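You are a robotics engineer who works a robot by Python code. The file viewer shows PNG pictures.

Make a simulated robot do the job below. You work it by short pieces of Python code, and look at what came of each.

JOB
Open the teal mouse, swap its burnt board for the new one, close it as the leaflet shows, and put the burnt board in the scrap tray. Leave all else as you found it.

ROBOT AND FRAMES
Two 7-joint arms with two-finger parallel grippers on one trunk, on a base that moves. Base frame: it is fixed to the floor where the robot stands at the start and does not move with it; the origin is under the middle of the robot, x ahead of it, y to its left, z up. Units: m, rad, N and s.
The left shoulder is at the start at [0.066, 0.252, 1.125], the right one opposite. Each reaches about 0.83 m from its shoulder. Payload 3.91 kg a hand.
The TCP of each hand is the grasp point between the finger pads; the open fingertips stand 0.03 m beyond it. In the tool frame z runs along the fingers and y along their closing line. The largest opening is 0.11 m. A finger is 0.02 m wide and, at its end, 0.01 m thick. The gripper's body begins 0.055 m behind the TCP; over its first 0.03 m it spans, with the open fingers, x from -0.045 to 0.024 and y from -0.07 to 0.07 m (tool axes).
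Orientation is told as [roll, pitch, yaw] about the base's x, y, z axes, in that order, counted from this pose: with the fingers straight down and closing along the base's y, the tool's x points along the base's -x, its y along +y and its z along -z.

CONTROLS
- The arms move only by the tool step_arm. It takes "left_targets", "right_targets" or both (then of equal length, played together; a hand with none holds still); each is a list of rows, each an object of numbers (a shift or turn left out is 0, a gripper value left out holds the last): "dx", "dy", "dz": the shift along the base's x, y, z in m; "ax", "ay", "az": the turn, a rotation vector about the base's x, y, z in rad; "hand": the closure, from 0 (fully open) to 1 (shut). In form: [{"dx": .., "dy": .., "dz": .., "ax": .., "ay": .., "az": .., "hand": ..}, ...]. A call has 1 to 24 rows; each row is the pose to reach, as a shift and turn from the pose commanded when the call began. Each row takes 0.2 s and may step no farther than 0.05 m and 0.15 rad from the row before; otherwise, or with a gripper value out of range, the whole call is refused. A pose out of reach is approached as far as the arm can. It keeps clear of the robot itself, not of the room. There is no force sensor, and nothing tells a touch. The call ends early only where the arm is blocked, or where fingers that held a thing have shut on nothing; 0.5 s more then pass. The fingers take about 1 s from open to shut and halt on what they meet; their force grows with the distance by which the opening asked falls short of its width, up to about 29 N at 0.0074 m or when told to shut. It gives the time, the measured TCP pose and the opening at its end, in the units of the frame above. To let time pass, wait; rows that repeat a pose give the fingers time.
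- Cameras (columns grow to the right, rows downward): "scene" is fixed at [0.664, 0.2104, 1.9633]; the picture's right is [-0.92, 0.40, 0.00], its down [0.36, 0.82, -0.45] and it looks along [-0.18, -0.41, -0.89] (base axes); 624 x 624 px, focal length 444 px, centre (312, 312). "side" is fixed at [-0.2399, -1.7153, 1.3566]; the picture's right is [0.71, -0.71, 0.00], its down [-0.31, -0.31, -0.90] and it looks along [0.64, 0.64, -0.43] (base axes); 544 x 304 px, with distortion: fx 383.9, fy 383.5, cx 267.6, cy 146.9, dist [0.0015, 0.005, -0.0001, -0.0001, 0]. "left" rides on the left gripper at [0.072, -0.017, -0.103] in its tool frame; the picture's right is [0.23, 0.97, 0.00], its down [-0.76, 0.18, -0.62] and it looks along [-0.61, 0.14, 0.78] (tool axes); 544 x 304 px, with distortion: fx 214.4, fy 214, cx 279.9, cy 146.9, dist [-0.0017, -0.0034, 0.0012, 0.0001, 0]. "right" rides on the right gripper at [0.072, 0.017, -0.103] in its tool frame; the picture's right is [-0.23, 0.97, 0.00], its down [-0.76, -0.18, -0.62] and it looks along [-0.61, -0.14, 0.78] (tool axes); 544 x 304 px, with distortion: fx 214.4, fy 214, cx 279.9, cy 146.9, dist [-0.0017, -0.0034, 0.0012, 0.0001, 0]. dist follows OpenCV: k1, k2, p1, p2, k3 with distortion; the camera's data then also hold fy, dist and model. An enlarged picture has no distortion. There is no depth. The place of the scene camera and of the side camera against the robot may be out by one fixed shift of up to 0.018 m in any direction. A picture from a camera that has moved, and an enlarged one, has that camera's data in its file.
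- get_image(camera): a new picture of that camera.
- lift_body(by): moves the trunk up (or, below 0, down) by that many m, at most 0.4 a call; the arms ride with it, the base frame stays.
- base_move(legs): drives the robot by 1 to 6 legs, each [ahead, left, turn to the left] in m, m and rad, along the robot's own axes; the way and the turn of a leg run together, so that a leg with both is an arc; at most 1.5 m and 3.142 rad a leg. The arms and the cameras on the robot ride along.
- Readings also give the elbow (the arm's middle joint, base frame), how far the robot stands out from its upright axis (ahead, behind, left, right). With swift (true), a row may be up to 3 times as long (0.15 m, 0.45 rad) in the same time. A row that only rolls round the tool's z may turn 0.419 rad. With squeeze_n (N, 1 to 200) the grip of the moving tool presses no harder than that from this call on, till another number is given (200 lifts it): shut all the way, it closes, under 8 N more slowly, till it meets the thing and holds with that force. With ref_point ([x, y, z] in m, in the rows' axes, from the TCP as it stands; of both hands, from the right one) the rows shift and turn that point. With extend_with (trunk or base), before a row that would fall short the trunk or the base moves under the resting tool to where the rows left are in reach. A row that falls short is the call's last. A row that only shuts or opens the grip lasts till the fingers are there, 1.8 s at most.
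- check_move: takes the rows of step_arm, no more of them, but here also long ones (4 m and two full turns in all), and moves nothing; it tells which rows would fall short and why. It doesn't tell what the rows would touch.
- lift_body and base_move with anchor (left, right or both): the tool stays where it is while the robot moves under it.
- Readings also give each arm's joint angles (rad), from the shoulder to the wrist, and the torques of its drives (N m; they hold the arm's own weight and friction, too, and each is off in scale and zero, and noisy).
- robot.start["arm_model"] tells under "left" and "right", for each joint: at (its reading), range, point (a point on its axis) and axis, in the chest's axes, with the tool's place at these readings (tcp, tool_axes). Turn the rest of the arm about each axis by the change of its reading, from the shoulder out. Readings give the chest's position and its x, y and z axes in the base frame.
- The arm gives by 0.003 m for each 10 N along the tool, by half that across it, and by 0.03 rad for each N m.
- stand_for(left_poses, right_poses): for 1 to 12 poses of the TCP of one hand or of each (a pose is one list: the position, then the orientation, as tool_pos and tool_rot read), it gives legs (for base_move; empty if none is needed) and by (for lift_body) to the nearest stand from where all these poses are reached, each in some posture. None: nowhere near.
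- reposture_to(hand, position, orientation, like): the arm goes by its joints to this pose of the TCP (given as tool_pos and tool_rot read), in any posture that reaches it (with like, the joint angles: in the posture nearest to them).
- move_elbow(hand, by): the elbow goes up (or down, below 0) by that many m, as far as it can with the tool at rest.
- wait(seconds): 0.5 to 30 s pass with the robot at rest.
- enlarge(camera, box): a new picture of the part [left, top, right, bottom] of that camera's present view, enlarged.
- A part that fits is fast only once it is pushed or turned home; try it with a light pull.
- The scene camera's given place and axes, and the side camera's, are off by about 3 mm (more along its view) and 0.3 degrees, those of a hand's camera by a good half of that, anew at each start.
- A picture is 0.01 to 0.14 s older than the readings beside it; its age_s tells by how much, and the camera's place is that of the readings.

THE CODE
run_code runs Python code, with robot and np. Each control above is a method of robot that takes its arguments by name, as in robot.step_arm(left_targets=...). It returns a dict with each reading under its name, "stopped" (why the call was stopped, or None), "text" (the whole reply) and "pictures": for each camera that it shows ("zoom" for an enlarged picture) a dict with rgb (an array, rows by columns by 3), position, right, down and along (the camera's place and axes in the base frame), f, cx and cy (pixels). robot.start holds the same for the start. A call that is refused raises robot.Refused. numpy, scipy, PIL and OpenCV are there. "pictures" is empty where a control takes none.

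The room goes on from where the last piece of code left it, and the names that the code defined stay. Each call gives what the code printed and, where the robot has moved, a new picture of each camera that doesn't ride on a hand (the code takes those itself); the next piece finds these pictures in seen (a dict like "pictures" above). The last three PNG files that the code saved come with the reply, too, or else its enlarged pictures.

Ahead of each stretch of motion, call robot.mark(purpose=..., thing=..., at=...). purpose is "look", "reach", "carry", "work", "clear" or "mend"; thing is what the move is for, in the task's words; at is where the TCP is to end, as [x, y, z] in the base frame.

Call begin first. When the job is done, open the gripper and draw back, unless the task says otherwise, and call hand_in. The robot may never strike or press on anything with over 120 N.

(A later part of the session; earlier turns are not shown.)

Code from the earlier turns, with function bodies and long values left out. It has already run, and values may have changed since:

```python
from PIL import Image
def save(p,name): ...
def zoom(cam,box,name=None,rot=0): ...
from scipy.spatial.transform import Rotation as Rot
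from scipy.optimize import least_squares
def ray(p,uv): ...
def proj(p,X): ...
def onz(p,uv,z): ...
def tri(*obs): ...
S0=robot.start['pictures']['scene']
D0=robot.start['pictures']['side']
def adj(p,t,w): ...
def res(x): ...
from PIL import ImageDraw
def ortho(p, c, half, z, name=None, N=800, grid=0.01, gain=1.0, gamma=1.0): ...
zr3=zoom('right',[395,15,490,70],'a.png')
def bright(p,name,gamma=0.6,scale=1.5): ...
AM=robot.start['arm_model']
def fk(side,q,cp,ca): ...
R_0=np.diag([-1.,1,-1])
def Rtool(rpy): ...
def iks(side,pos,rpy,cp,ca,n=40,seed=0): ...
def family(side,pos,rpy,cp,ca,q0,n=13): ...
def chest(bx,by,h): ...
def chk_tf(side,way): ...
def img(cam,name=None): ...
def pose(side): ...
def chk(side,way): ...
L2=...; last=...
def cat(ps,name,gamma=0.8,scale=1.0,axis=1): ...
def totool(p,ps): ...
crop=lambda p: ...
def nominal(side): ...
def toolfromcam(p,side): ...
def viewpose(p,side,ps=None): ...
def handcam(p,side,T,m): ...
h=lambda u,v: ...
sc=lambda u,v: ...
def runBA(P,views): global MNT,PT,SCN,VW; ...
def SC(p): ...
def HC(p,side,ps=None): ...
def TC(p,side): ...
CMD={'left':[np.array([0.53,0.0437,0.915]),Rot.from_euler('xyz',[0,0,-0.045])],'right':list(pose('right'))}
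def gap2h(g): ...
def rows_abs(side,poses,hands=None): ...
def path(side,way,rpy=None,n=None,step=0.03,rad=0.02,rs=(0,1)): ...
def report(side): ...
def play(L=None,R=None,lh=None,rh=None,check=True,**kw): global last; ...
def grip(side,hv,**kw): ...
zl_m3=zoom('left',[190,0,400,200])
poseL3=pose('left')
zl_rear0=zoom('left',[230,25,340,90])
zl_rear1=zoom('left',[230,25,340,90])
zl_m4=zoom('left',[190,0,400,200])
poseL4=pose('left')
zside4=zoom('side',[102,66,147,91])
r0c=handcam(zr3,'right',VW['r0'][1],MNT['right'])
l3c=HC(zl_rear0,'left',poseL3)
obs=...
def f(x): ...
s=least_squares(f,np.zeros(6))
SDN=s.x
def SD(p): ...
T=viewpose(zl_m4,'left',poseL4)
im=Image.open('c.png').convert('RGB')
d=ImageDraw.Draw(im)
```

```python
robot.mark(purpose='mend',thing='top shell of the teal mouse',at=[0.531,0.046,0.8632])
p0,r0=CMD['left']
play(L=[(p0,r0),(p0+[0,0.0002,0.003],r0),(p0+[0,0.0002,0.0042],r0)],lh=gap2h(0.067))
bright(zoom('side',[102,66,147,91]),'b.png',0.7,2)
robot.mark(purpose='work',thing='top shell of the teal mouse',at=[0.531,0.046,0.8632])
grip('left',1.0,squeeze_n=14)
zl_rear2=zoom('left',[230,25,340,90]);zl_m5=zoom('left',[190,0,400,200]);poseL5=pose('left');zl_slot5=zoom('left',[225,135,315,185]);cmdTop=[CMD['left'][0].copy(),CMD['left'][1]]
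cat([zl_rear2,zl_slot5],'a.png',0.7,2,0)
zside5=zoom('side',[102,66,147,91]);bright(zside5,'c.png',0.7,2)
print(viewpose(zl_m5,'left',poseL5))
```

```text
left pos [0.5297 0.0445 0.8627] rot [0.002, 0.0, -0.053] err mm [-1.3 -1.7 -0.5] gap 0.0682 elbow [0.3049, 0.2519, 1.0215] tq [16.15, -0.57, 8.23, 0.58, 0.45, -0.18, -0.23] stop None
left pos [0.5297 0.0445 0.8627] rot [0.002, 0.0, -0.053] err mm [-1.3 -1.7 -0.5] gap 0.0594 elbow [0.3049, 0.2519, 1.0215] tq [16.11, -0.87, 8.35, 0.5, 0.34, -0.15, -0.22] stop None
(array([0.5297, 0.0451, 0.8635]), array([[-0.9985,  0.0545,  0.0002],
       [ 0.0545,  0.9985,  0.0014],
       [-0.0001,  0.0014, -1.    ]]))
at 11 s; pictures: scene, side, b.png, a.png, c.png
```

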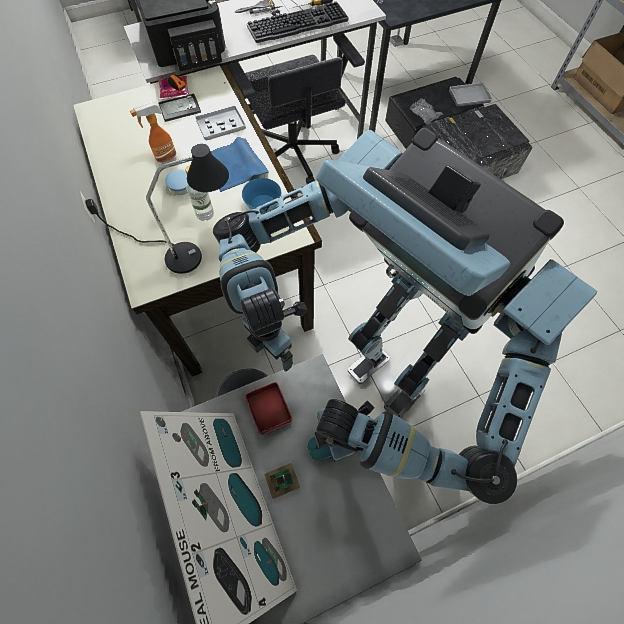

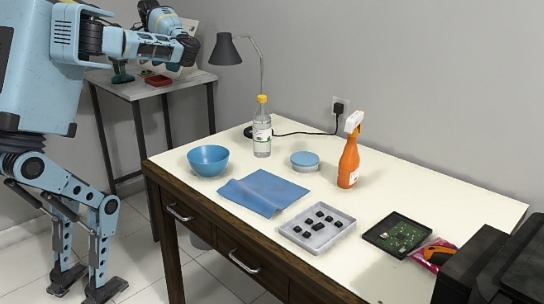

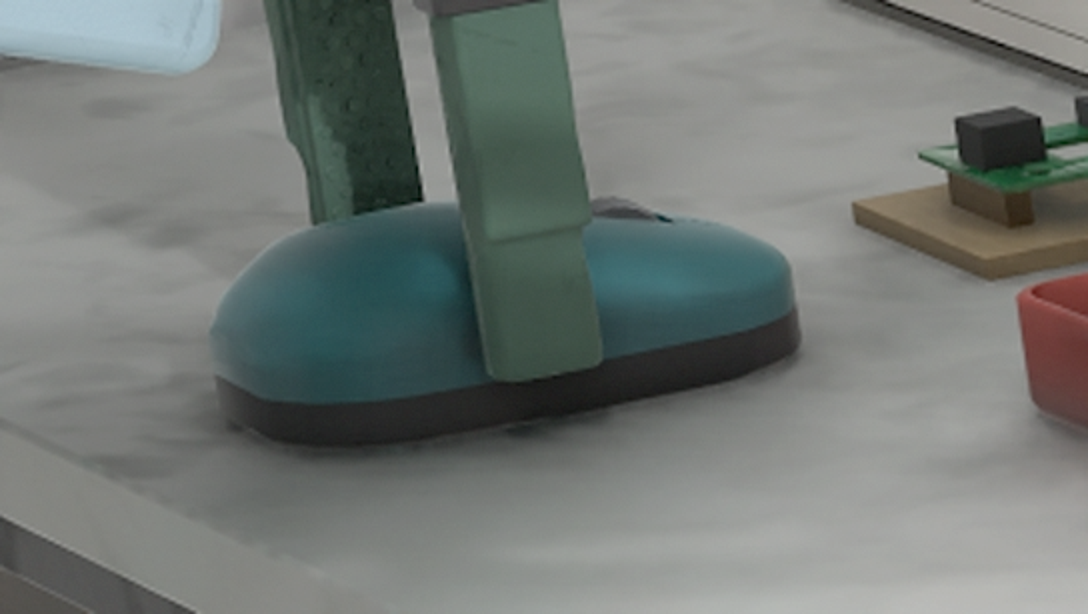

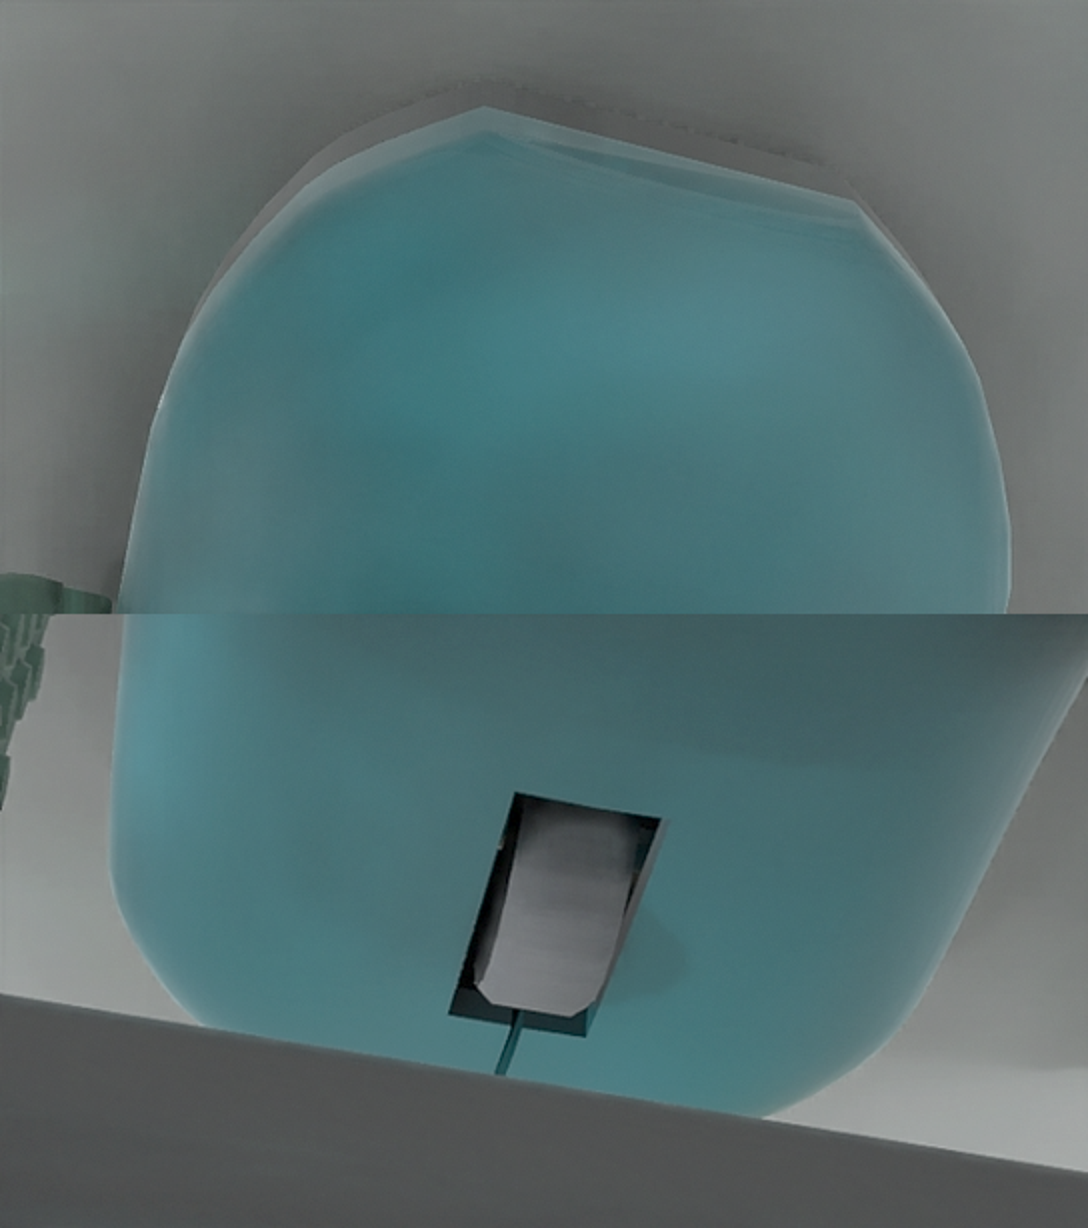

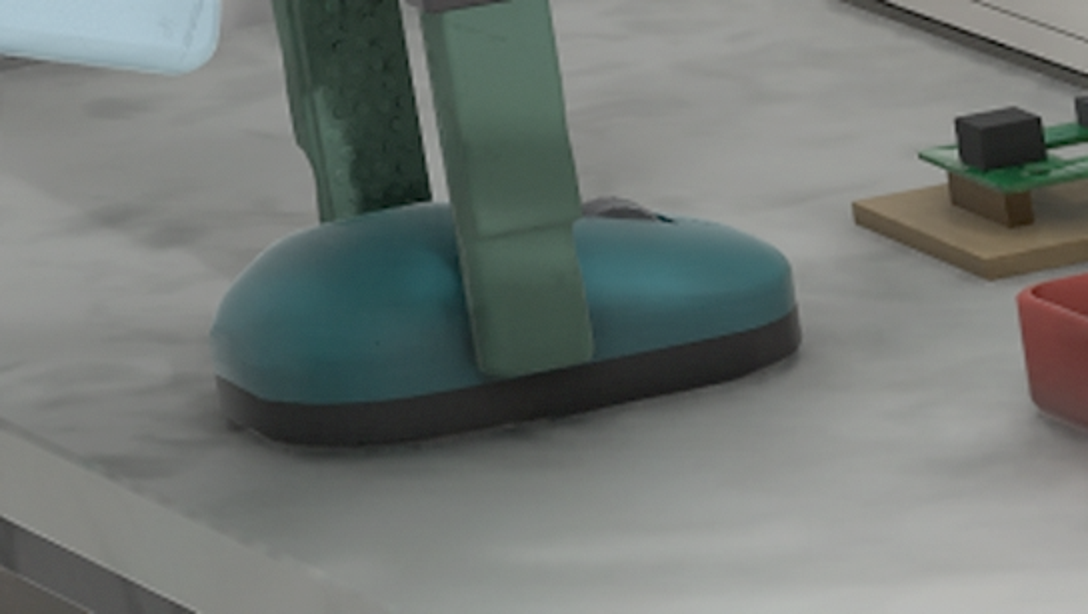

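```python
p0,r0=CMD['left']
robot.mark(purpose='work',thing='top shell of the teal mouse',at=list(map(float,p0+[0,0,0.008])))
play(L=path('left',[p0+[0,0,0.008]],n=4))
zl_rear3=zoom('left',[230,25,340,90]);zl_slot6=zoom('left',[225,135,315,185]);poseL6=pose('left')
cat([zl_rear3,zl_slot6],'a.png',0.7,2,0)
zside6=zoom('side',[102,66,147,91]);bright(zside6,'c.png',0.7,2)
```

```text
left pos [0.531  0.0452 0.8718] rot [0.002, 0.0, -0.053] err mm [ 0.  -1.   0.6] gap 0.0594 elbow [0.3039, 0.2509, 1.0244] tq [16.62, -0.87, 8.42, 0.41, 0.4, -0.14, -0.23] stop None
at 12 s; pictures: scene, side, a.png, c.png
```

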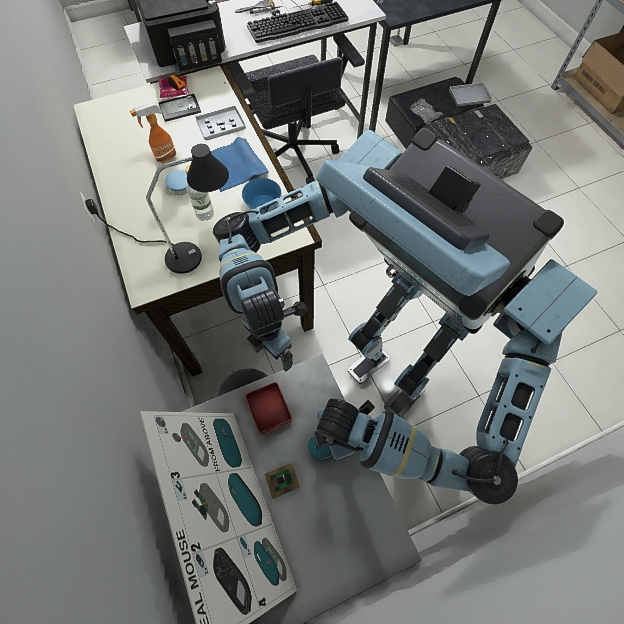

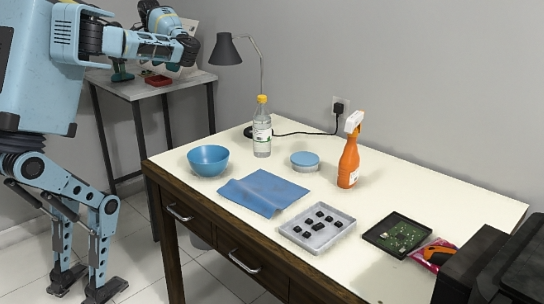

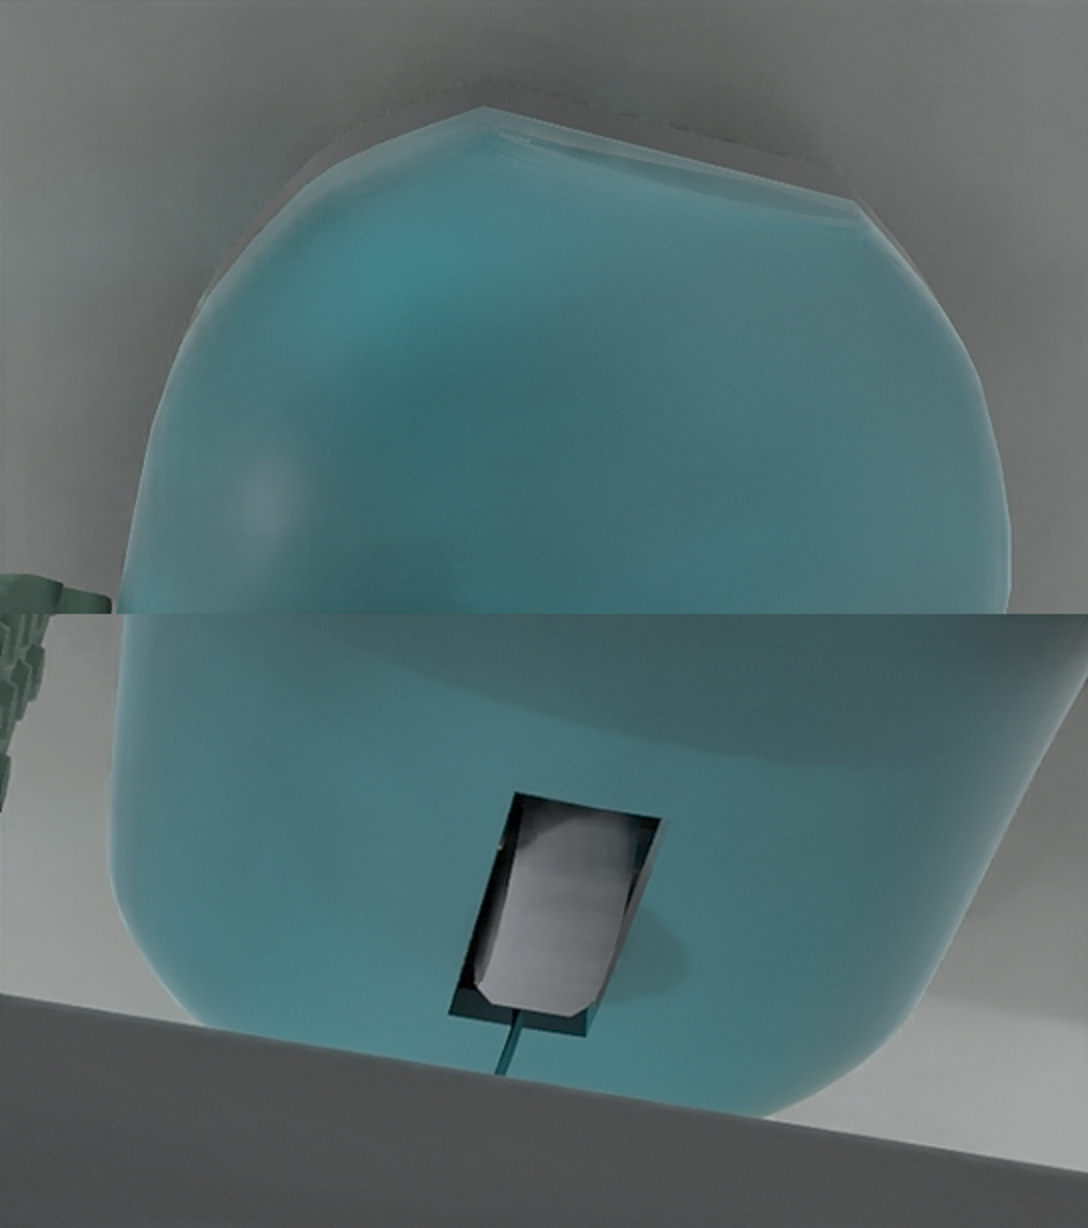

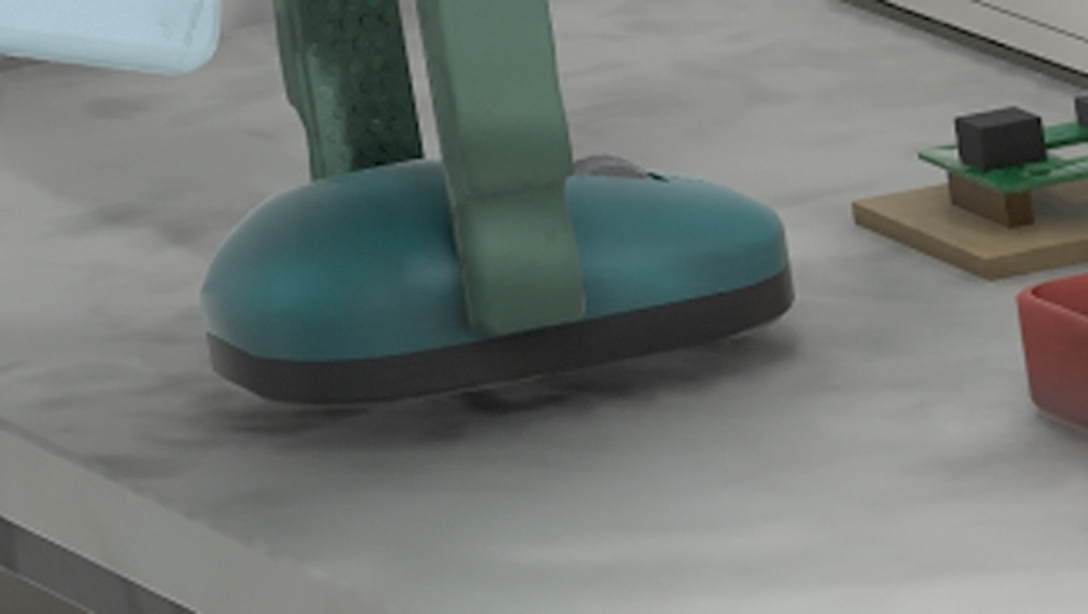

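```python
c_=np.array(last['chest position']);a_=last['chest axes']
def Rvise(psi,pitch=0.0):
    z=np.array([np.cos(psi)*np.cos(pitch),np.sin(psi)*np.cos(pitch),-np.sin(pitch)]);y=np.array([np.sin(psi),-np.cos(psi),0]);x=np.cross(y,z)
    return Rot.from_matrix(np.stack([x,y,z],1)@R_0.T)
print(Rvise(0).as_matrix()@R_0,last['right_joint angles'])
import warnings;warnings.filterwarnings('ignore')
for P_,psi in (([0.505,-0.06,0.84],0.0),([0.52,-0.135,0.84],np.pi/2)):
    print(P_,psi)
    for q,e in sorted(iks('right',np.array(P_),Rvise(psi).as_euler('xyz'),c_,a_,30),key=lambda a:a[1][2]):print(q.round(2),e.round(3))
def chk2(Lw,Rw):
    a={}
    if Lw:a['left_targets']=rows_abs('left',Lw)
    if Rw:a['right_targets']=rows_abs('right',Rw,[gap2h(0.06)]*len(Rw))
    return robot.check_move(**a)['text']
Z=lambda a:Rot.from_euler('z',a)
for (x,y),psi in (((0.515,0.0),0.0),((0.515,-0.06),0.0),((0.515,-0.11),0.0),((0.52,-0.125),np.pi/2)):
    u=np.array([np.cos(psi),np.sin(psi),0]);Lp_=np.array([x,y,0.886]);Rp_=Lp_-0.01*u-[0,0,0.046]
    print(x,y,psi,chk2([(Lp_,Z(psi))]*3,[(Rp_-0.1*u+[0,-0.05,0.05],Rvise(psi)),(Rp_-0.07*u,Rvise(psi)),(Rp_,Rvise(psi))]))
```

```text
[[ 0.  0.  1.]
 [ 0. -1.  0.]
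 [ 1.  0.  0.]] [1.737, 0.51, -1.033, 1.861, -1.752, 2.002, -1.906]
[0.505, -0.06, 0.84] 0.0
[ 0.4  -0.26 -0.85  1.63 -1.73 -1.16 -1.78] [ 0.196 -0.343  0.81 ]
[ 0.33 -0.32 -0.78  1.63  1.32  1.06  1.38] [ 0.172 -0.333  0.818]
[ 0.85 -0.02 -1.32  1.63 -1.24 -1.71 -1.73] [ 0.347 -0.366  0.818]
[ 0.27 -0.39 -0.71  1.63 -1.92 -0.98 -1.73] [ 0.152 -0.322  0.827]
[ 0.26 -0.4  -0.7   1.63  1.21  0.96  1.42] [ 0.149 -0.32   0.829]
[0.52, -0.135, 0.84] 1.5707963267948966
[ 0.39 -0.14  0.06  1.92 -1.76  1.34 -1.32] [ 0.225 -0.402  0.795]
[ 0.4  -0.2   0.11  1.92  1.34 -1.41  1.81] [ 0.22  -0.382  0.798]
[ 0.41 -0.3   0.19  1.92 -1.87  1.51 -1.36] [ 0.215 -0.354  0.805]
[ 0.42 -0.32  0.21  1.92 -1.88  1.53 -1.37] [ 0.214 -0.347  0.807]
[ 0.48  0.4  -0.4   1.92 -1.38  0.75 -1.32] [ 0.306 -0.546  0.815]
[ 0.61  0.59 -0.63  1.92 -1.14  0.52 -1.44] [ 0.353 -0.585  0.845]
[ 0.67  0.66 -0.72  1.92 -1.01  0.45 -1.52] [ 0.371 -0.595  0.858]
[ 1.58  0.84 -1.93  1.92  1.12  0.51  3.  ] [ 0.517 -0.586  1.005]
[-1.13  2.56  0.61  1.92 -1.62 -0.94 -0.31] [ 0.567 -0.504  1.087]
0.515 0.0 0.0 right hand would fall short: row 1, 2, 3 (row 1: the arm would meet the other arm; short by 0.134 m and 1.553 rad; another posture of the arm reaches the last pose; with extend_with the robot looks for a place from which the rows are in reach)
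0.515 -0.06 0.0 left hand would fall short: row 1 (row 1: the arm would meet the other arm; short by 0.059 m and 0.035 rad; another posture of the arm reaches the last pose; with extend_with the robot looks for a place from which the rows are in reach)
right hand would fall short: row 1, 2, 3 (row 1: the arm would meet the other arm; short by 0.115 m and 1.501 rad; another posture of the arm reaches the last pose; with extend_with the robot looks for a place from which the rows are in reach)
0.515 -0.11 0.0 left hand would fall short: row 1 (row 1: the arm would meet the other arm; short by 0.087 m and 0.035 rad; another posture of the arm reaches the last pose; with extend_with the robot looks for a place from which the rows are in reach)
right hand would fall short: row 1, 2, 3 (row 1: the arm would meet the other arm; short by 0.101 m and 1.414 rad; another posture of the arm reaches the last pose; with extend_with the robot looks for a place from which the rows are in reach)
0.52 -0.125 1.5707963267948966 every row is in reach
at 12 s; pictures: scene, side
```

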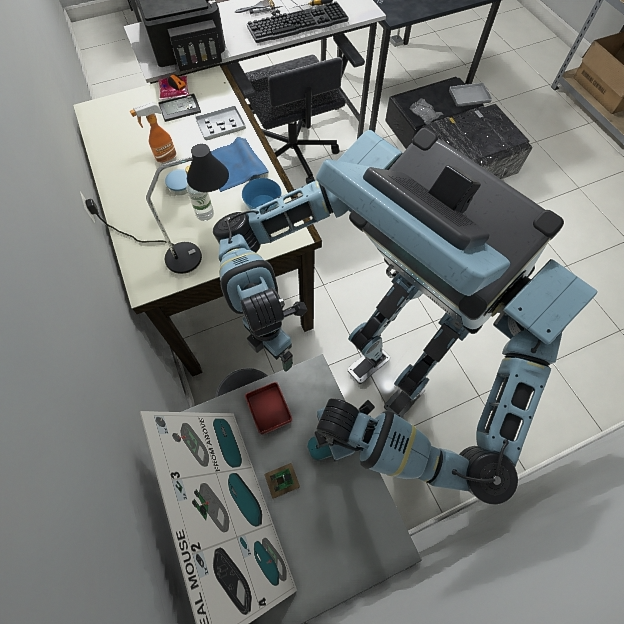

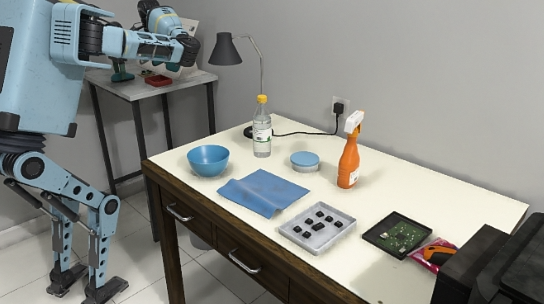

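```python
c2=handcam(L2,'left',VW['l2'][1],MNT['left'])
print('edge',onz(c2,(395,1),0.8205),onz(c2,(543,37),0.8205))
def ik_near(side,pos,r_,q0,w=0.02):
    rg=np.array(AM[side]['range']);Rt=r_.as_matrix()@R_0;q0=np.clip(q0,rg[:,0]+1e-3,rg[:,1]-1e-3)
    def f(q):
        t,R,_=fk(side,q,c_,a_);return np.r_[10*(t-pos),3*Rot.from_matrix(R@Rt.T).as_rotvec(),w*(q-q0)]
    return least_squares(f,q0,bounds=(rg[:,0],rg[:,1]),max_nfev=40).x
qr=np.array(last['right_joint angles'])
qf=ik_near('right',np.array([0.495,-0.10,0.895]),Rvise(0.1),np.array([0.95,0.05,-1.35,1.8,-1.24,-1.7,-1.73]));print(qf)
JP=[]
for t in np.linspace(0,1,13):
    q=qr+(qf-qr)*t;tcp,R,J=fk('right',q,c_,a_);print(tcp,R[:,2],'elb',J[3],'wr',J[5])
print()
qm=ik_near('right',np.array([0.44,-0.095,0.95]),Rvise(1.75,0.0),(qr+qf)/2);print(qm)
for t in np.linspace(0,1,13):
    q=qr+(qf-qr)*t+4*t*(1-t)*(qm-(qr+qf)/2);tcp,R,J=fk('right',q,c_,a_);print(tcp,R[:,2],'elb',J[3],'wr',J[5]);JP.append((tcp,Rot.from_matrix(R@R_0.T)))
print(chk2(None,JP[1:]+[(np.array([0.503,-0.085,0.84]),Rvise(0))]))
```

```text
edge [0.457  0.119  0.8205] [0.456  0.2548 0.8205]
[ 0.8971  0.1355 -1.3723  1.977  -1.1747 -1.7428 -1.9013]
[ 0.5908 -0.1942  0.9788] [ 0.0023  0.0002 -1.    ] elb [ 0.5632 -0.4757  1.0452] wr [ 0.5904 -0.1942  1.1688]
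[ 0.5553 -0.1296  0.9522] [-0.1284  0.2663 -0.9553] elb [ 0.5574 -0.4672  1.0225] wr [ 0.5797 -0.1801  1.1337]
[ 0.5156 -0.0716  0.9438] [-0.2635  0.506  -0.8213] elb [ 0.5497 -0.4593  1.    ] wr [ 0.5657 -0.1677  1.0998]
[ 0.4791 -0.0233  0.9517] [-0.366   0.7029 -0.6099] elb [ 0.54   -0.452   0.9778] wr [ 0.5487 -0.1569  1.0676]
[0.4521 0.0132 0.9715] [-0.4042  0.8465 -0.3466] elb [ 0.5285 -0.4453  0.9561] wr [ 0.5289 -0.1475  1.0373]
[0.4385 0.0372 0.9965] [-0.358   0.9313 -0.0674] elb [ 0.515  -0.4392  0.9352] wr [ 0.5065 -0.1397  1.0093]
[0.4395 0.0485 1.0195] [-0.2232  0.9566  0.1876] elb [ 0.4998 -0.4336  0.9151] wr [ 0.4819 -0.1333  0.9839]
[0.4529 0.0475 1.0336] [-0.0126  0.9246  0.3809] elb [ 0.4828 -0.4286  0.896 ] wr [ 0.4553 -0.1281  0.9612]
[0.4739 0.0352 1.0336] [0.2457 0.8396 0.4846] elb [ 0.4642 -0.4241  0.8782] wr [ 0.4272 -0.1243  0.9415]
[0.4954 0.0128 1.0173] [0.5139 0.7072 0.4857] elb [ 0.4442 -0.42    0.8618] wr [ 0.3978 -0.1215  0.925 ]
[ 0.5102 -0.0183  0.9855] [0.7507 0.5342 0.3887] elb [ 0.4228 -0.4165  0.8469] wr [ 0.3676 -0.1198  0.9117]
[ 0.5116 -0.0566  0.9426] [0.9197 0.3286 0.2152] elb [ 0.4002 -0.4133  0.8337] wr [ 0.3369 -0.119   0.9017]
[ 0.495 -0.1    0.895] [0.995  0.0999 0.    ] elb [ 0.3766 -0.4105  0.8223] wr [ 0.306 -0.119  0.895]

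[ 1.3231  0.8219 -1.388   2.2412 -0.8913  0.0395 -1.2896]
[ 0.5908 -0.1942  0.9788] [ 0.0023  0.0002 -1.    ] elb [ 0.5632 -0.4757  1.0452] wr [ 0.5904 -0.1942  1.1688]
[ 0.5318 -0.1826  0.939 ] [-0.253   0.2071 -0.9451] elb [ 0.5521 -0.5164  1.0303] wr [ 0.5799 -0.222   1.1185]
[ 0.4732 -0.1684  0.9254] [-0.4752  0.4055 -0.7809] elb [ 0.5386 -0.548   1.0178] wr [ 0.5635 -0.2454  1.0738]
[ 0.4319 -0.1503  0.9311] [-0.5858  0.5973 -0.5479] elb [ 0.5251 -0.5706  1.0063] wr [ 0.5432 -0.2638  1.0351]
[ 0.415  -0.1299  0.9434] [-0.5566  0.7707 -0.3101] elb [ 0.5127 -0.5848  0.9943] wr [ 0.5207 -0.2763  1.0023]
[ 0.4202 -0.1104  0.9514] [-0.4063  0.9058 -0.1201] elb [ 0.5021 -0.591   0.9805] wr [ 0.4974 -0.2825  0.9742]
[ 0.44  -0.095  0.95 ] [-0.1783  0.984   0.0001] elb [ 0.4929 -0.5897  0.9637] wr [ 0.4739 -0.2819  0.9499]
[ 0.4657 -0.0852  0.9397] [0.0824 0.995  0.0573] elb [ 0.4839 -0.5807  0.9433] wr [ 0.45   -0.2743  0.9288]
[ 0.4904 -0.0811  0.9246] [0.3416 0.937  0.0741] elb [ 0.4735 -0.5638  0.9193] wr [ 0.4255 -0.2591  0.9105]
[ 0.509  -0.0815  0.9098] [0.5775 0.8132 0.0729] elb [ 0.4596 -0.5387  0.8926] wr [ 0.3993 -0.236   0.8959]
[ 0.5181 -0.0854  0.899 ] [0.7754 0.6281 0.0653] elb [ 0.44   -0.5047  0.8651] wr [ 0.3708 -0.2047  0.8865]
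[ 0.5146 -0.092   0.894 ] [0.921  0.3868 0.047 ] elb [ 0.4128 -0.4619  0.8401] wr [ 0.3396 -0.1654  0.8851]
[ 0.495 -0.1    0.895] [0.995  0.0999 0.    ] elb [ 0.3766 -0.4105  0.8223] wr [ 0.306 -0.119  0.895]
right hand would fall short: row 11, 12, 13 (row 11: the arm would meet the other arm; short by 0.004 m and 2.758 rad; another posture of the arm reaches the last pose; with extend_with the robot looks for a place from which the rows are in reach)
at 12 s; pictures: scene, side
```

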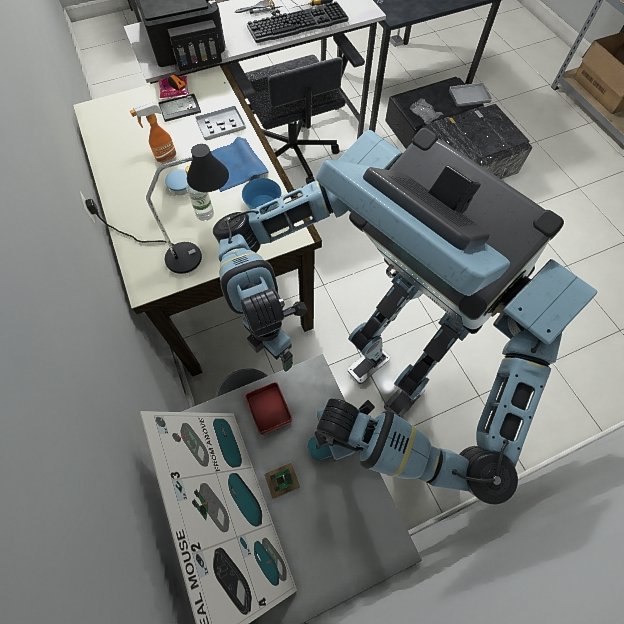

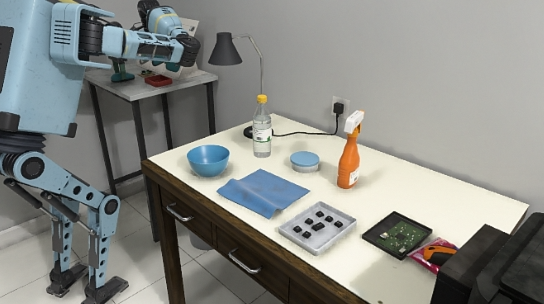

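```python
def rows_abs(side,poses,hands=None):
    p0,r0=CMD[side];rows=[];prev=np.zeros(3)
    for i,(p,r_) in enumerate(poses):
        d=np.array(p)-p0;a=(r_*r0.inv()).as_rotvec();n=np.linalg.norm(a)
        if n>2:
            b=a-a/n*2*np.pi
            if np.linalg.norm(b-prev)<np.linalg.norm(a-prev):a=b
        prev=a
        row=dict(dx=float(d[0]),dy=float(d[1]),dz=float(d[2]),ax=float(a[0]),ay=float(a[1]),az=float(a[2]))
        if hands is not None and hands[i] is not None:row['hand']=float(hands[i])
        rows.append(row)
    return rows
CMD['right']=[np.array([0.5917,-0.194,0.977]),Rot.from_euler('xyz',[0,0,0.343])]
print('shade',tri((SC(S0),(208,173)),(SD(D0),(225,62))))
def jpath(qm,qf,N=200):
    out=[]
    for t in np.linspace(0,1,N):
        q=qr+(qf-qr)*t+4*t*(1-t)*(qm-(qr+qf)/2);tcp,R,J=fk('right',q,c_,a_);out.append((tcp,Rot.from_matrix(R@R_0.T),J,q))
    return out
qf=ik_near('right',np.array([0.485,-0.085,0.865]),Rvise(0.0),np.array([0.95,0.05,-1.35,1.8,-1.24,-1.7,-1.73]));print(qf)
for via,psi,pt in (([0.365,-0.075,0.925],1.85,0.0),([0.40,-0.07,0.925],1.65,0.05),([0.44,-0.06,0.92],1.4,0.15)):
    qm=ik_near('right',np.array(via),Rvise(psi,pt),(qr+qf)/2);print(qm)
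    O=jpath(qm,qf,13)
    print('turn',sum((O[i+1][1]*O[i][1].inv()).magnitude() for i in range(12)))
    for o in O[::2]:print(o[0],'elb',o[2][3],'wr',o[2][5])
    print(chk2(None,[o[:2] for o in O[1:]]+[(np.array([0.503,-0.085,0.84]),Rvise(0))]))
```

```text
shade (array([ 0.5633, -0.7127,  1.0425]), array([0.0038, 0.0038]))
[ 0.86    0.0391 -1.3782  1.798  -1.2424 -1.7983 -1.8228]
[ 0.8756  0.6105 -1.0754  2.2705 -1.7616  0.3573 -0.6933]
turn 4.5170561382321806
[ 0.5908 -0.1942  0.9788] elb [ 0.5632 -0.4757  1.0452] wr [ 0.5904 -0.1942  1.1688]
[ 0.4971 -0.1608  0.8731] elb [ 0.5139 -0.5274  0.9534] wr [ 0.5376 -0.2333  1.044 ]
[ 0.4003 -0.1144  0.8671] elb [ 0.4589 -0.5569  0.9003] wr [ 0.473  -0.2565  0.9701]
[ 0.365 -0.075  0.925] elb [ 0.4129 -0.5604  0.865 ] wr [ 0.4174 -0.2576  0.9248]
[ 0.4108 -0.062   0.9696] elb [ 0.3793 -0.535   0.8363] wr [ 0.3734 -0.2315  0.8923]
[ 0.4801 -0.0725  0.9392] elb [ 0.36   -0.4767  0.8156] wr [ 0.3353 -0.1738  0.8694]
[ 0.485 -0.085  0.865] elb [ 0.3549 -0.384   0.8173] wr [ 0.295 -0.085  0.865]
every row is in reach
[ 1.4431  0.7059 -1.6655  2.2994 -0.65   -0.3247 -1.583 ]
turn 4.144322888812372
[ 0.5908 -0.1942  0.9788] elb [ 0.5632 -0.4757  1.0452] wr [ 0.5904 -0.1942  1.1688]
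[ 0.4102 -0.1411  0.9346] elb [ 0.5482 -0.5278  1.0271] wr [ 0.5278 -0.2216  1.0602]
[ 0.3563 -0.0988  0.959 ] elb [ 0.5309 -0.5523  1.0022] wr [ 0.4673 -0.2508  0.9844]
[ 0.4   -0.07   0.925] elb [ 0.514  -0.5497  0.9665] wr [ 0.415  -0.2591  0.9344]
[ 0.4509 -0.066   0.8711] elb [ 0.4897 -0.5203  0.9172] wr [ 0.3706 -0.2363  0.8966]
[ 0.4847 -0.0687  0.8533] elb [ 0.4416 -0.4642  0.8598] wr [ 0.3294 -0.1768  0.8703]
[ 0.485 -0.085  0.865] elb [ 0.3549 -0.384   0.8173] wr [ 0.295 -0.085  0.865]
every row is in reach
[ 1.4455  0.6549 -1.6314  2.3117 -0.3748 -0.6301 -1.8026]
turn 4.340331164791338
[ 0.5908 -0.1942  0.9788] elb [ 0.5632 -0.4757  1.0452] wr [ 0.5904 -0.1942  1.1688]
[ 0.3895 -0.1124  0.9769] elb [ 0.5502 -0.5188  1.0261] wr [ 0.5214 -0.2143  1.068 ]
[ 0.3824 -0.065   1.0008] elb [ 0.5348 -0.5379  0.9994] wr [ 0.4595 -0.2386  0.9965]
[ 0.44 -0.06  0.92] elb [ 0.5174 -0.5334  0.9624] wr [ 0.4081 -0.2451  0.9483]
[ 0.4736 -0.0806  0.8472] elb [ 0.4907 -0.5055  0.9135] wr [ 0.3655 -0.2234  0.9104]
[ 0.4909 -0.0849  0.8339] elb [ 0.4406 -0.4548  0.8584] wr [ 0.327  -0.1687  0.8808]
[ 0.485 -0.085  0.865] elb [ 0.3549 -0.384   0.8173] wr [ 0.295 -0.085  0.865]
every row is in reach
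at 12 s; pictures: scene, side
```

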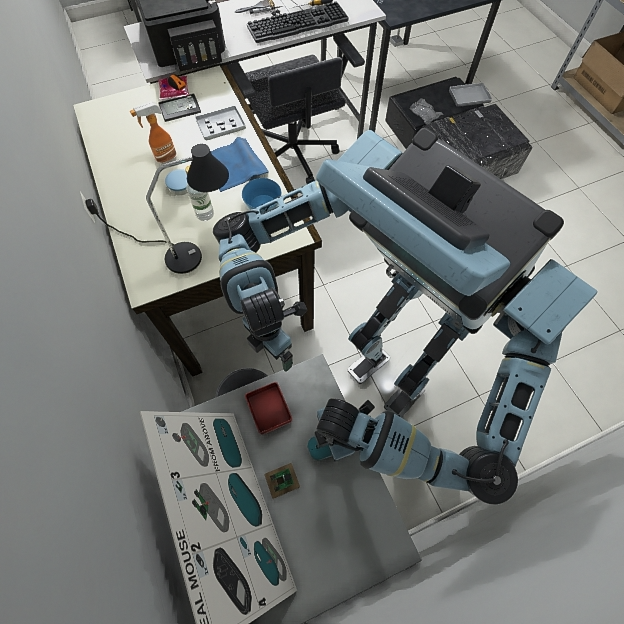

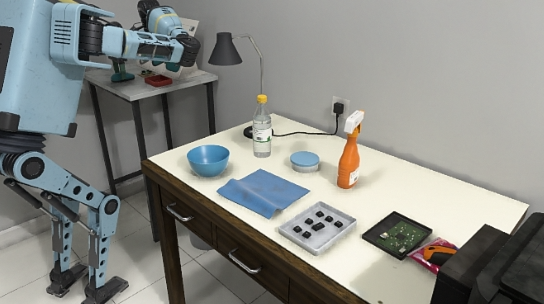

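```python
from scipy.spatial.transform import RotationSpline
from scipy.interpolate import CubicSpline
TABLE=0.8205
def gripper_pts(g):
    P=[]
    for x in np.linspace(-0.048,0.026,4):
        for y in np.linspace(-0.07,0.07,5):
            for z in np.linspace(-0.055,-0.13,4):P.append((x,y,z))
    for a in np.linspace(0,6.28,12):
        for z in(-0.14,-0.19,-0.24):P.append((0.06*np.cos(a),0.06*np.sin(a),z))
    for x in(-0.011,0.011):
        for y in(-g/2-0.012,g/2+0.012):P.append((x,y,0.03))
    for y in(-0.005,0.04):P.append((0.1,y,-0.11))
    return np.array(P)
def clear_table(p,r_,g=0.085):
    X=p+gripper_pts(g)@(r_.as_matrix()@R_0).T
    return np.sqrt(np.maximum(0.457-X[:,0],0)**2+np.maximum(-0.182-X[:,1],0)**2+np.maximum(X[:,2]-TABLE,0)**2).min()
def resample(dense,n,ease=0.5):
    c=np.r_[0,np.cumsum([max(np.linalg.norm(b[0]-a[0])/0.05,(b[1]*a[1].inv()).magnitude()/0.15) for a,b in zip(dense,dense[1:])])]
    w=np.ones(n);w[0]=w[-1]=ease;w[1]=w[-2]=(1+ease)/2;u=np.cumsum(w)/w.sum()*c[-1]
    print('rows needed',c[-1],'max step',np.diff(u).max())
    return [dense[int(np.argmin(abs(c-k)))] for k in u]
def vpath(psi,pt,roll=0):
    rm=Rvise(psi,pt);rm=Rot.from_rotvec(roll*(rm.as_matrix()@R_0)[:,2])*rm
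    rs=RotationSpline([0,0.55,1],Rot.concatenate([CMD['right'][1],rm,Rvise(0)]))
    ws=CubicSpline([0,0.55,1],[CMD['right'][0]+[0,0,0.19],[0.41,-0.258,0.94],[0.305,-0.085,0.875]])
    return [(ws(t)+0.19*(rs(t).as_matrix()@R_0)[:,2],rs(t)) for t in np.linspace(0,1,600)]
for psi,pt in((1.3,0.2),(1.5,0.1),(1.7,0.05)):
    D=vpath(psi,pt);V=resample(D,28)
    print(psi,'clear',min(clear_table(*d) for d in D[::10]),[v[0].round(3).tolist() for v in V[::4]])
    print(chk2(None,V[1::2]+[(np.array([0.503,-0.085,0.84]),Rvise(0))]),'|',chk2(None,V[:24]))
```

```text
rows needed 25.052108270809967 max step 0.9453625762569828
1.3 clear 0.005511174979951905 [[0.578, -0.194, 0.968], [0.495, -0.178, 0.924], [0.439, -0.143, 0.91], [0.426, -0.105, 0.911], [0.451, -0.081, 0.906], [0.492, -0.079, 0.883], [0.507, -0.087, 0.871]]
every row is in reach | every row is in reach
rows needed 25.646847252257235 max step 0.9678055566889547
1.5 clear 0.007041140581996008 [[0.577, -0.194, 0.968], [0.479, -0.181, 0.924], [0.41, -0.145, 0.916], [0.392, -0.101, 0.926], [0.426, -0.068, 0.92], [0.48, -0.063, 0.892], [0.504, -0.078, 0.876]]
every row is in reach | every row is in reach
rows needed 26.29024537117444 max step 0.9920847309877168
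1.7 clear 0.0075274001059755236 [[0.575, -0.195, 0.967], [0.462, -0.188, 0.923], [0.38, -0.153, 0.921], [0.36, -0.103, 0.934], [0.405, -0.058, 0.923], [0.469, -0.049, 0.894], [0.502, -0.072, 0.877]]
every row is in reach | every row is in reach
at 12 s; pictures: scene, side
```

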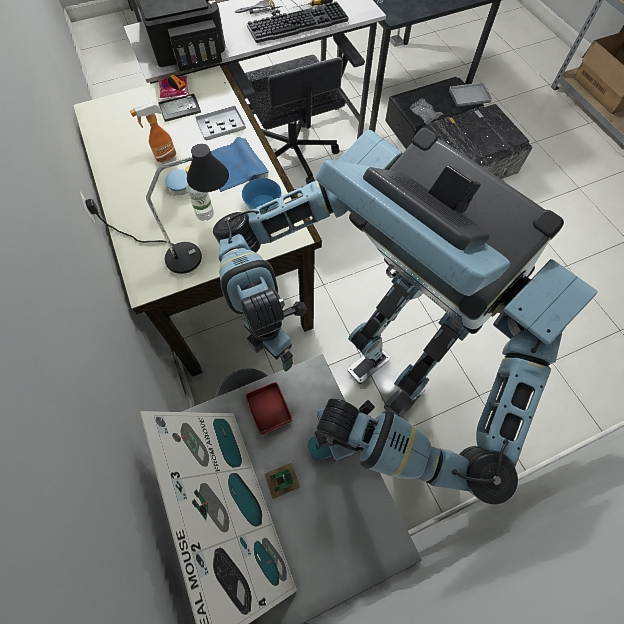

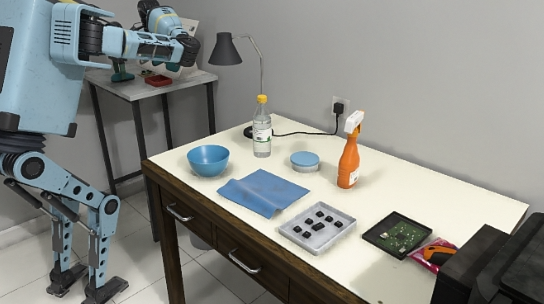

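```python
rs=RotationSpline([0,0.55,1],Rot.concatenate([CMD['right'][1],Rvise(1.3,0.2),Rvise(0)]))
ws=CubicSpline([0,0.55,1],[CMD['right'][0]+[0,0,0.19],[0.405,-0.245,0.955],[0.295,-0.085,0.882]])
D=[(ws(t)+0.19*(rs(t).as_matrix()@R_0)[:,2],rs(t)) for t in np.linspace(0,1,1500)]
V=resample(D,29)
print('clear',min(clear_table(*d) for d in D[::10]))
c=chk2(None,V[0::2]+[(np.array([0.503,-0.085,0.84]),Rvise(0))]);print(c)
if 'every row' in c:
    robot.mark(purpose='reach',thing='base of the teal mouse',at=[0.503,-0.085,0.84])
    play(R=V[:17],rh=gap2h(0.085))
    print(last['right_joint angles'])
```

```text
rows needed 25.052113345809424 max step 0.9109859398476168
clear 0.015383784139528818
every row is in reach
right pos [ 0.4401 -0.071   0.9223] rot [0.246, 1.301, -1.414] err mm [-0.8 -1.1 -0.3] gap 0.0849 elbow [0.355, -0.5164, 0.8217] tq [6.33, -1.6, 3.55, 7.17, 0.37, -1.06, -0.02] stop None
[0.682, 0.384, -0.742, 2.351, -2.512, 0.869, -0.169]
at 16 s; pictures: scene, side
```

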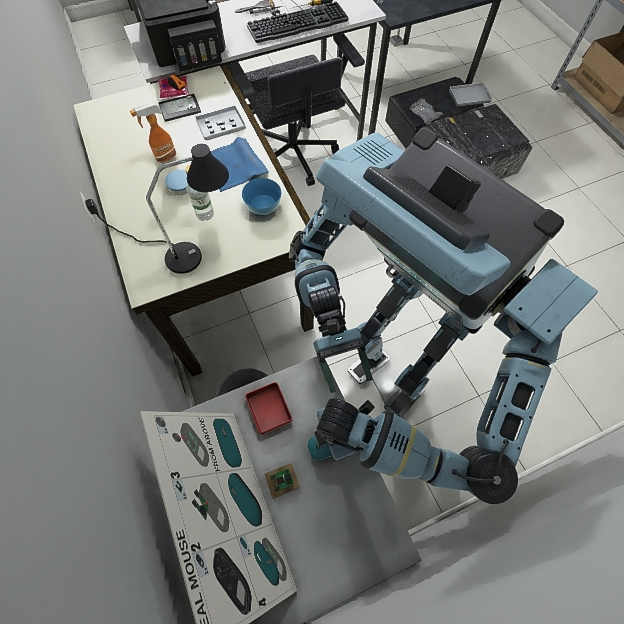

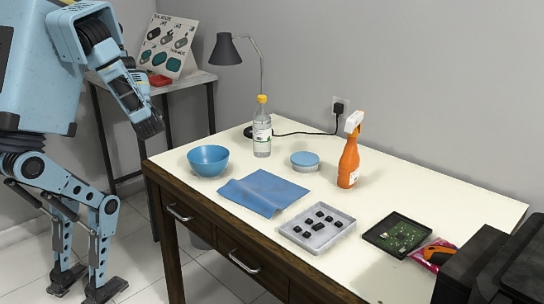

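```python
print('desk corner',onz(SC(seen['scene']),(321,240),0.73),tri((SC(seen['scene']),(321,240)),(SD(D0),(141,163))))
VIS=np.array([0.503,-0.085,0.84])
tail=[(np.array([0.494,-0.085,0.866]),Rvise(0)),(np.array([0.500,-0.085,0.85]),Rvise(0)),(VIS,Rvise(0))]
print(chk2(None,V[17:]+tail))
print([round(clear_table(*d),3) for d in V[17:]+tail])
R2=img('right','a.png')
zoom('scene',[270,220,420,410],'b.png');zoom('side',[60,30,230,190],'c.png')
```

```text
desk corner [ 0.2757 -0.5913  0.73  ] (array([ 0.2718, -0.5945,  0.7239]), array([0.0022, 0.0022]))
right hand would fall short: row 4, 5, 6, 7, 8, 9, 10, 11, 12, 13, 14, 15 (row 4: the arm would meet the robot's body; short by 0.01 m and 0.105 rad; another posture of the arm reaches the last pose; with extend_with the robot looks for a place from which the rows are in reach)
[np.float64(0.065), np.float64(0.056), np.float64(0.047), np.float64(0.038), np.float64(0.031), np.float64(0.025), np.float64(0.021), np.float64(0.018), np.float64(0.016), np.float64(0.016), np.float64(0.023), np.float64(0.03), np.float64(0.018), np.float64(0.012), np.float64(0.008)]
at 16 s; pictures: scene, side, a.png, b.png, c.png
```

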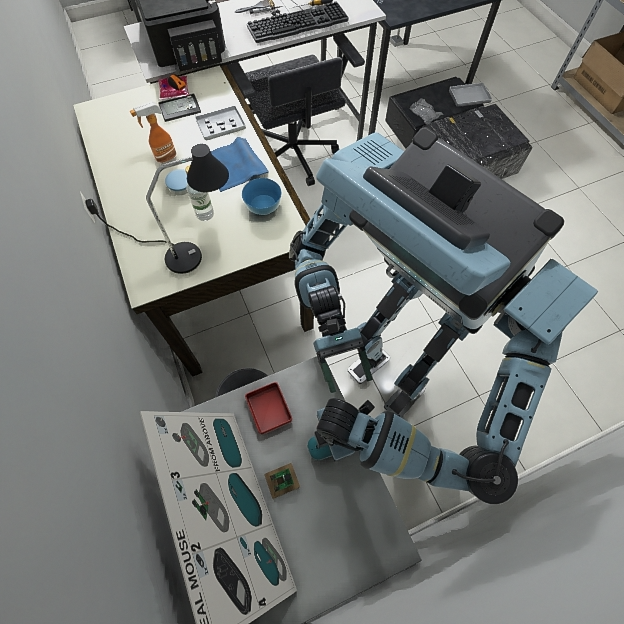

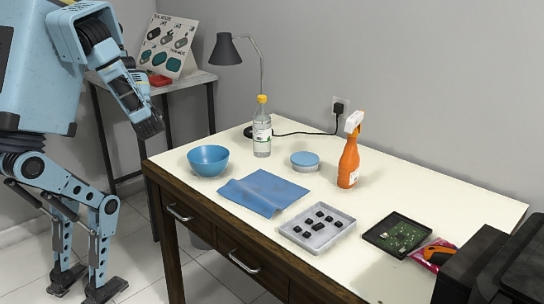

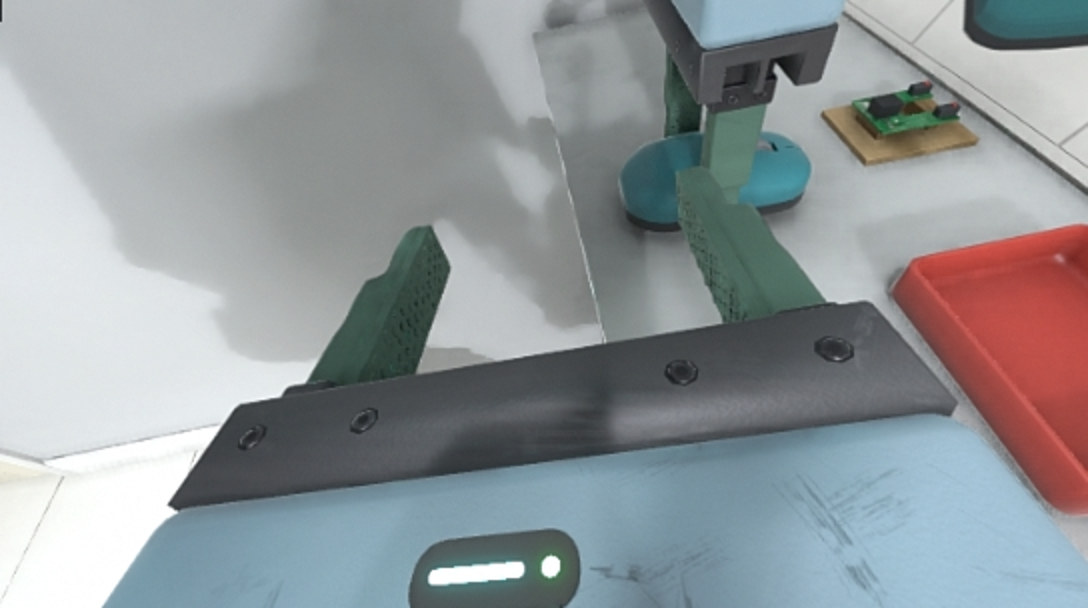

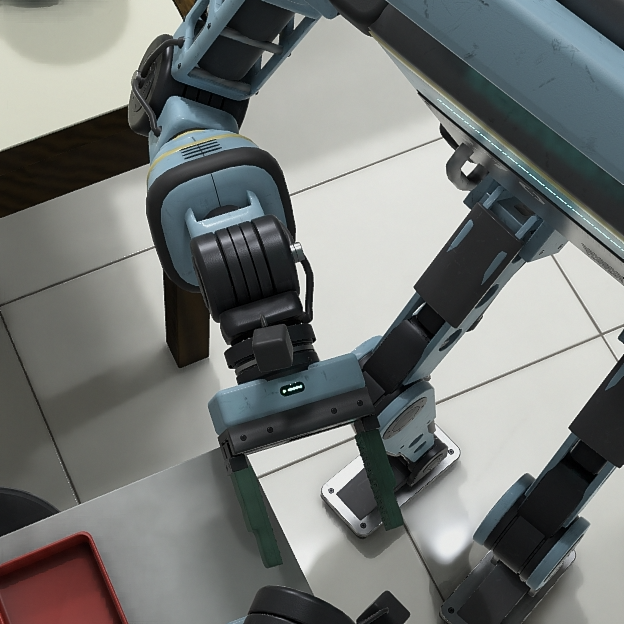

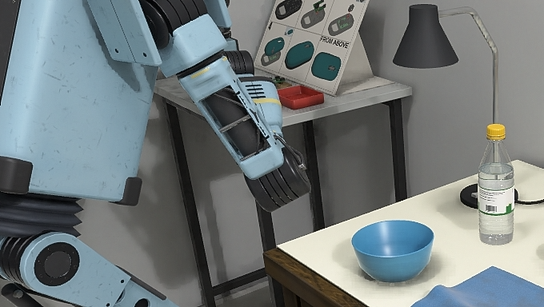

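```python
c_=np.array(last['chest position']);a_=last['chest axes'];qr=np.array(last['right_joint angles'])
tgt=np.array([0.485,-0.085,0.88])
qf=ik_near('right',tgt,Rvise(0.0),np.array([0.7,-0.05,-1.15,1.8,-1.4,-1.5,-1.8]));print(qf)
for t in np.linspace(0,1,11):
    q=qr+(qf-qr)*t;tcp,R,J=fk('right',q,c_,a_);print(tcp,R[:,2],'elb',J[3],'clr',round(clear_table(tcp,Rot.from_matrix(R@R_0.T)),3))
zr_m2=zoom('right',[295,50,415,125],'a.png');zr_b2=zoom('right',[405,35,495,85],'b.png');poseR2=pose('right')
```

```text
[ 0.6464 -0.0423 -1.173   1.8266 -1.4259 -1.5628 -1.9255]
[ 0.4396 -0.0732  0.9236] [ 0.0959  0.9609 -0.2598] elb [ 0.3556 -0.516   0.8206] clr 0.073
[ 0.422  -0.0483  0.9541] [ 0.0321  0.999  -0.0315] elb [ 0.3497 -0.5027  0.8156] clr 0.085
[ 0.4142 -0.034   0.9848] [0.0297 0.9804 0.1949] elb [ 0.3436 -0.4894  0.8114] clr 0.082
[ 0.4171 -0.0285  1.0108] [0.0927 0.9151 0.3927] elb [ 0.3373 -0.4761  0.8078] clr 0.072
[ 0.4294 -0.0296  1.0275] [0.2141 0.8155 0.5379] elb [ 0.3307 -0.4627  0.8048] clr 0.062
[ 0.448  -0.0349  1.0318] [0.3773 0.6941 0.6132] elb [ 0.324  -0.4493  0.8026] clr 0.061
[ 0.4686 -0.0427  1.0222] [0.559  0.5615 0.6103] elb [ 0.3171 -0.4359  0.8009] clr 0.068
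[ 0.4865 -0.0518  0.9991] [0.7332 0.4243 0.5315] elb [ 0.31   -0.4226  0.8   ] clr 0.056
[ 0.4972 -0.0617  0.965 ] [0.8759 0.2857 0.389 ] elb [ 0.3029 -0.4094  0.7997] clr 0.046
[ 0.4973 -0.0726  0.9237] [0.9684 0.145  0.2032] elb [ 0.2956 -0.3963  0.8001] clr 0.034
[ 0.485 -0.085  0.88 ] [1.     0.0001 0.    ] elb [ 0.2882 -0.3833  0.8011] clr 0.029
at 16 s; pictures: a.png, b.png
```

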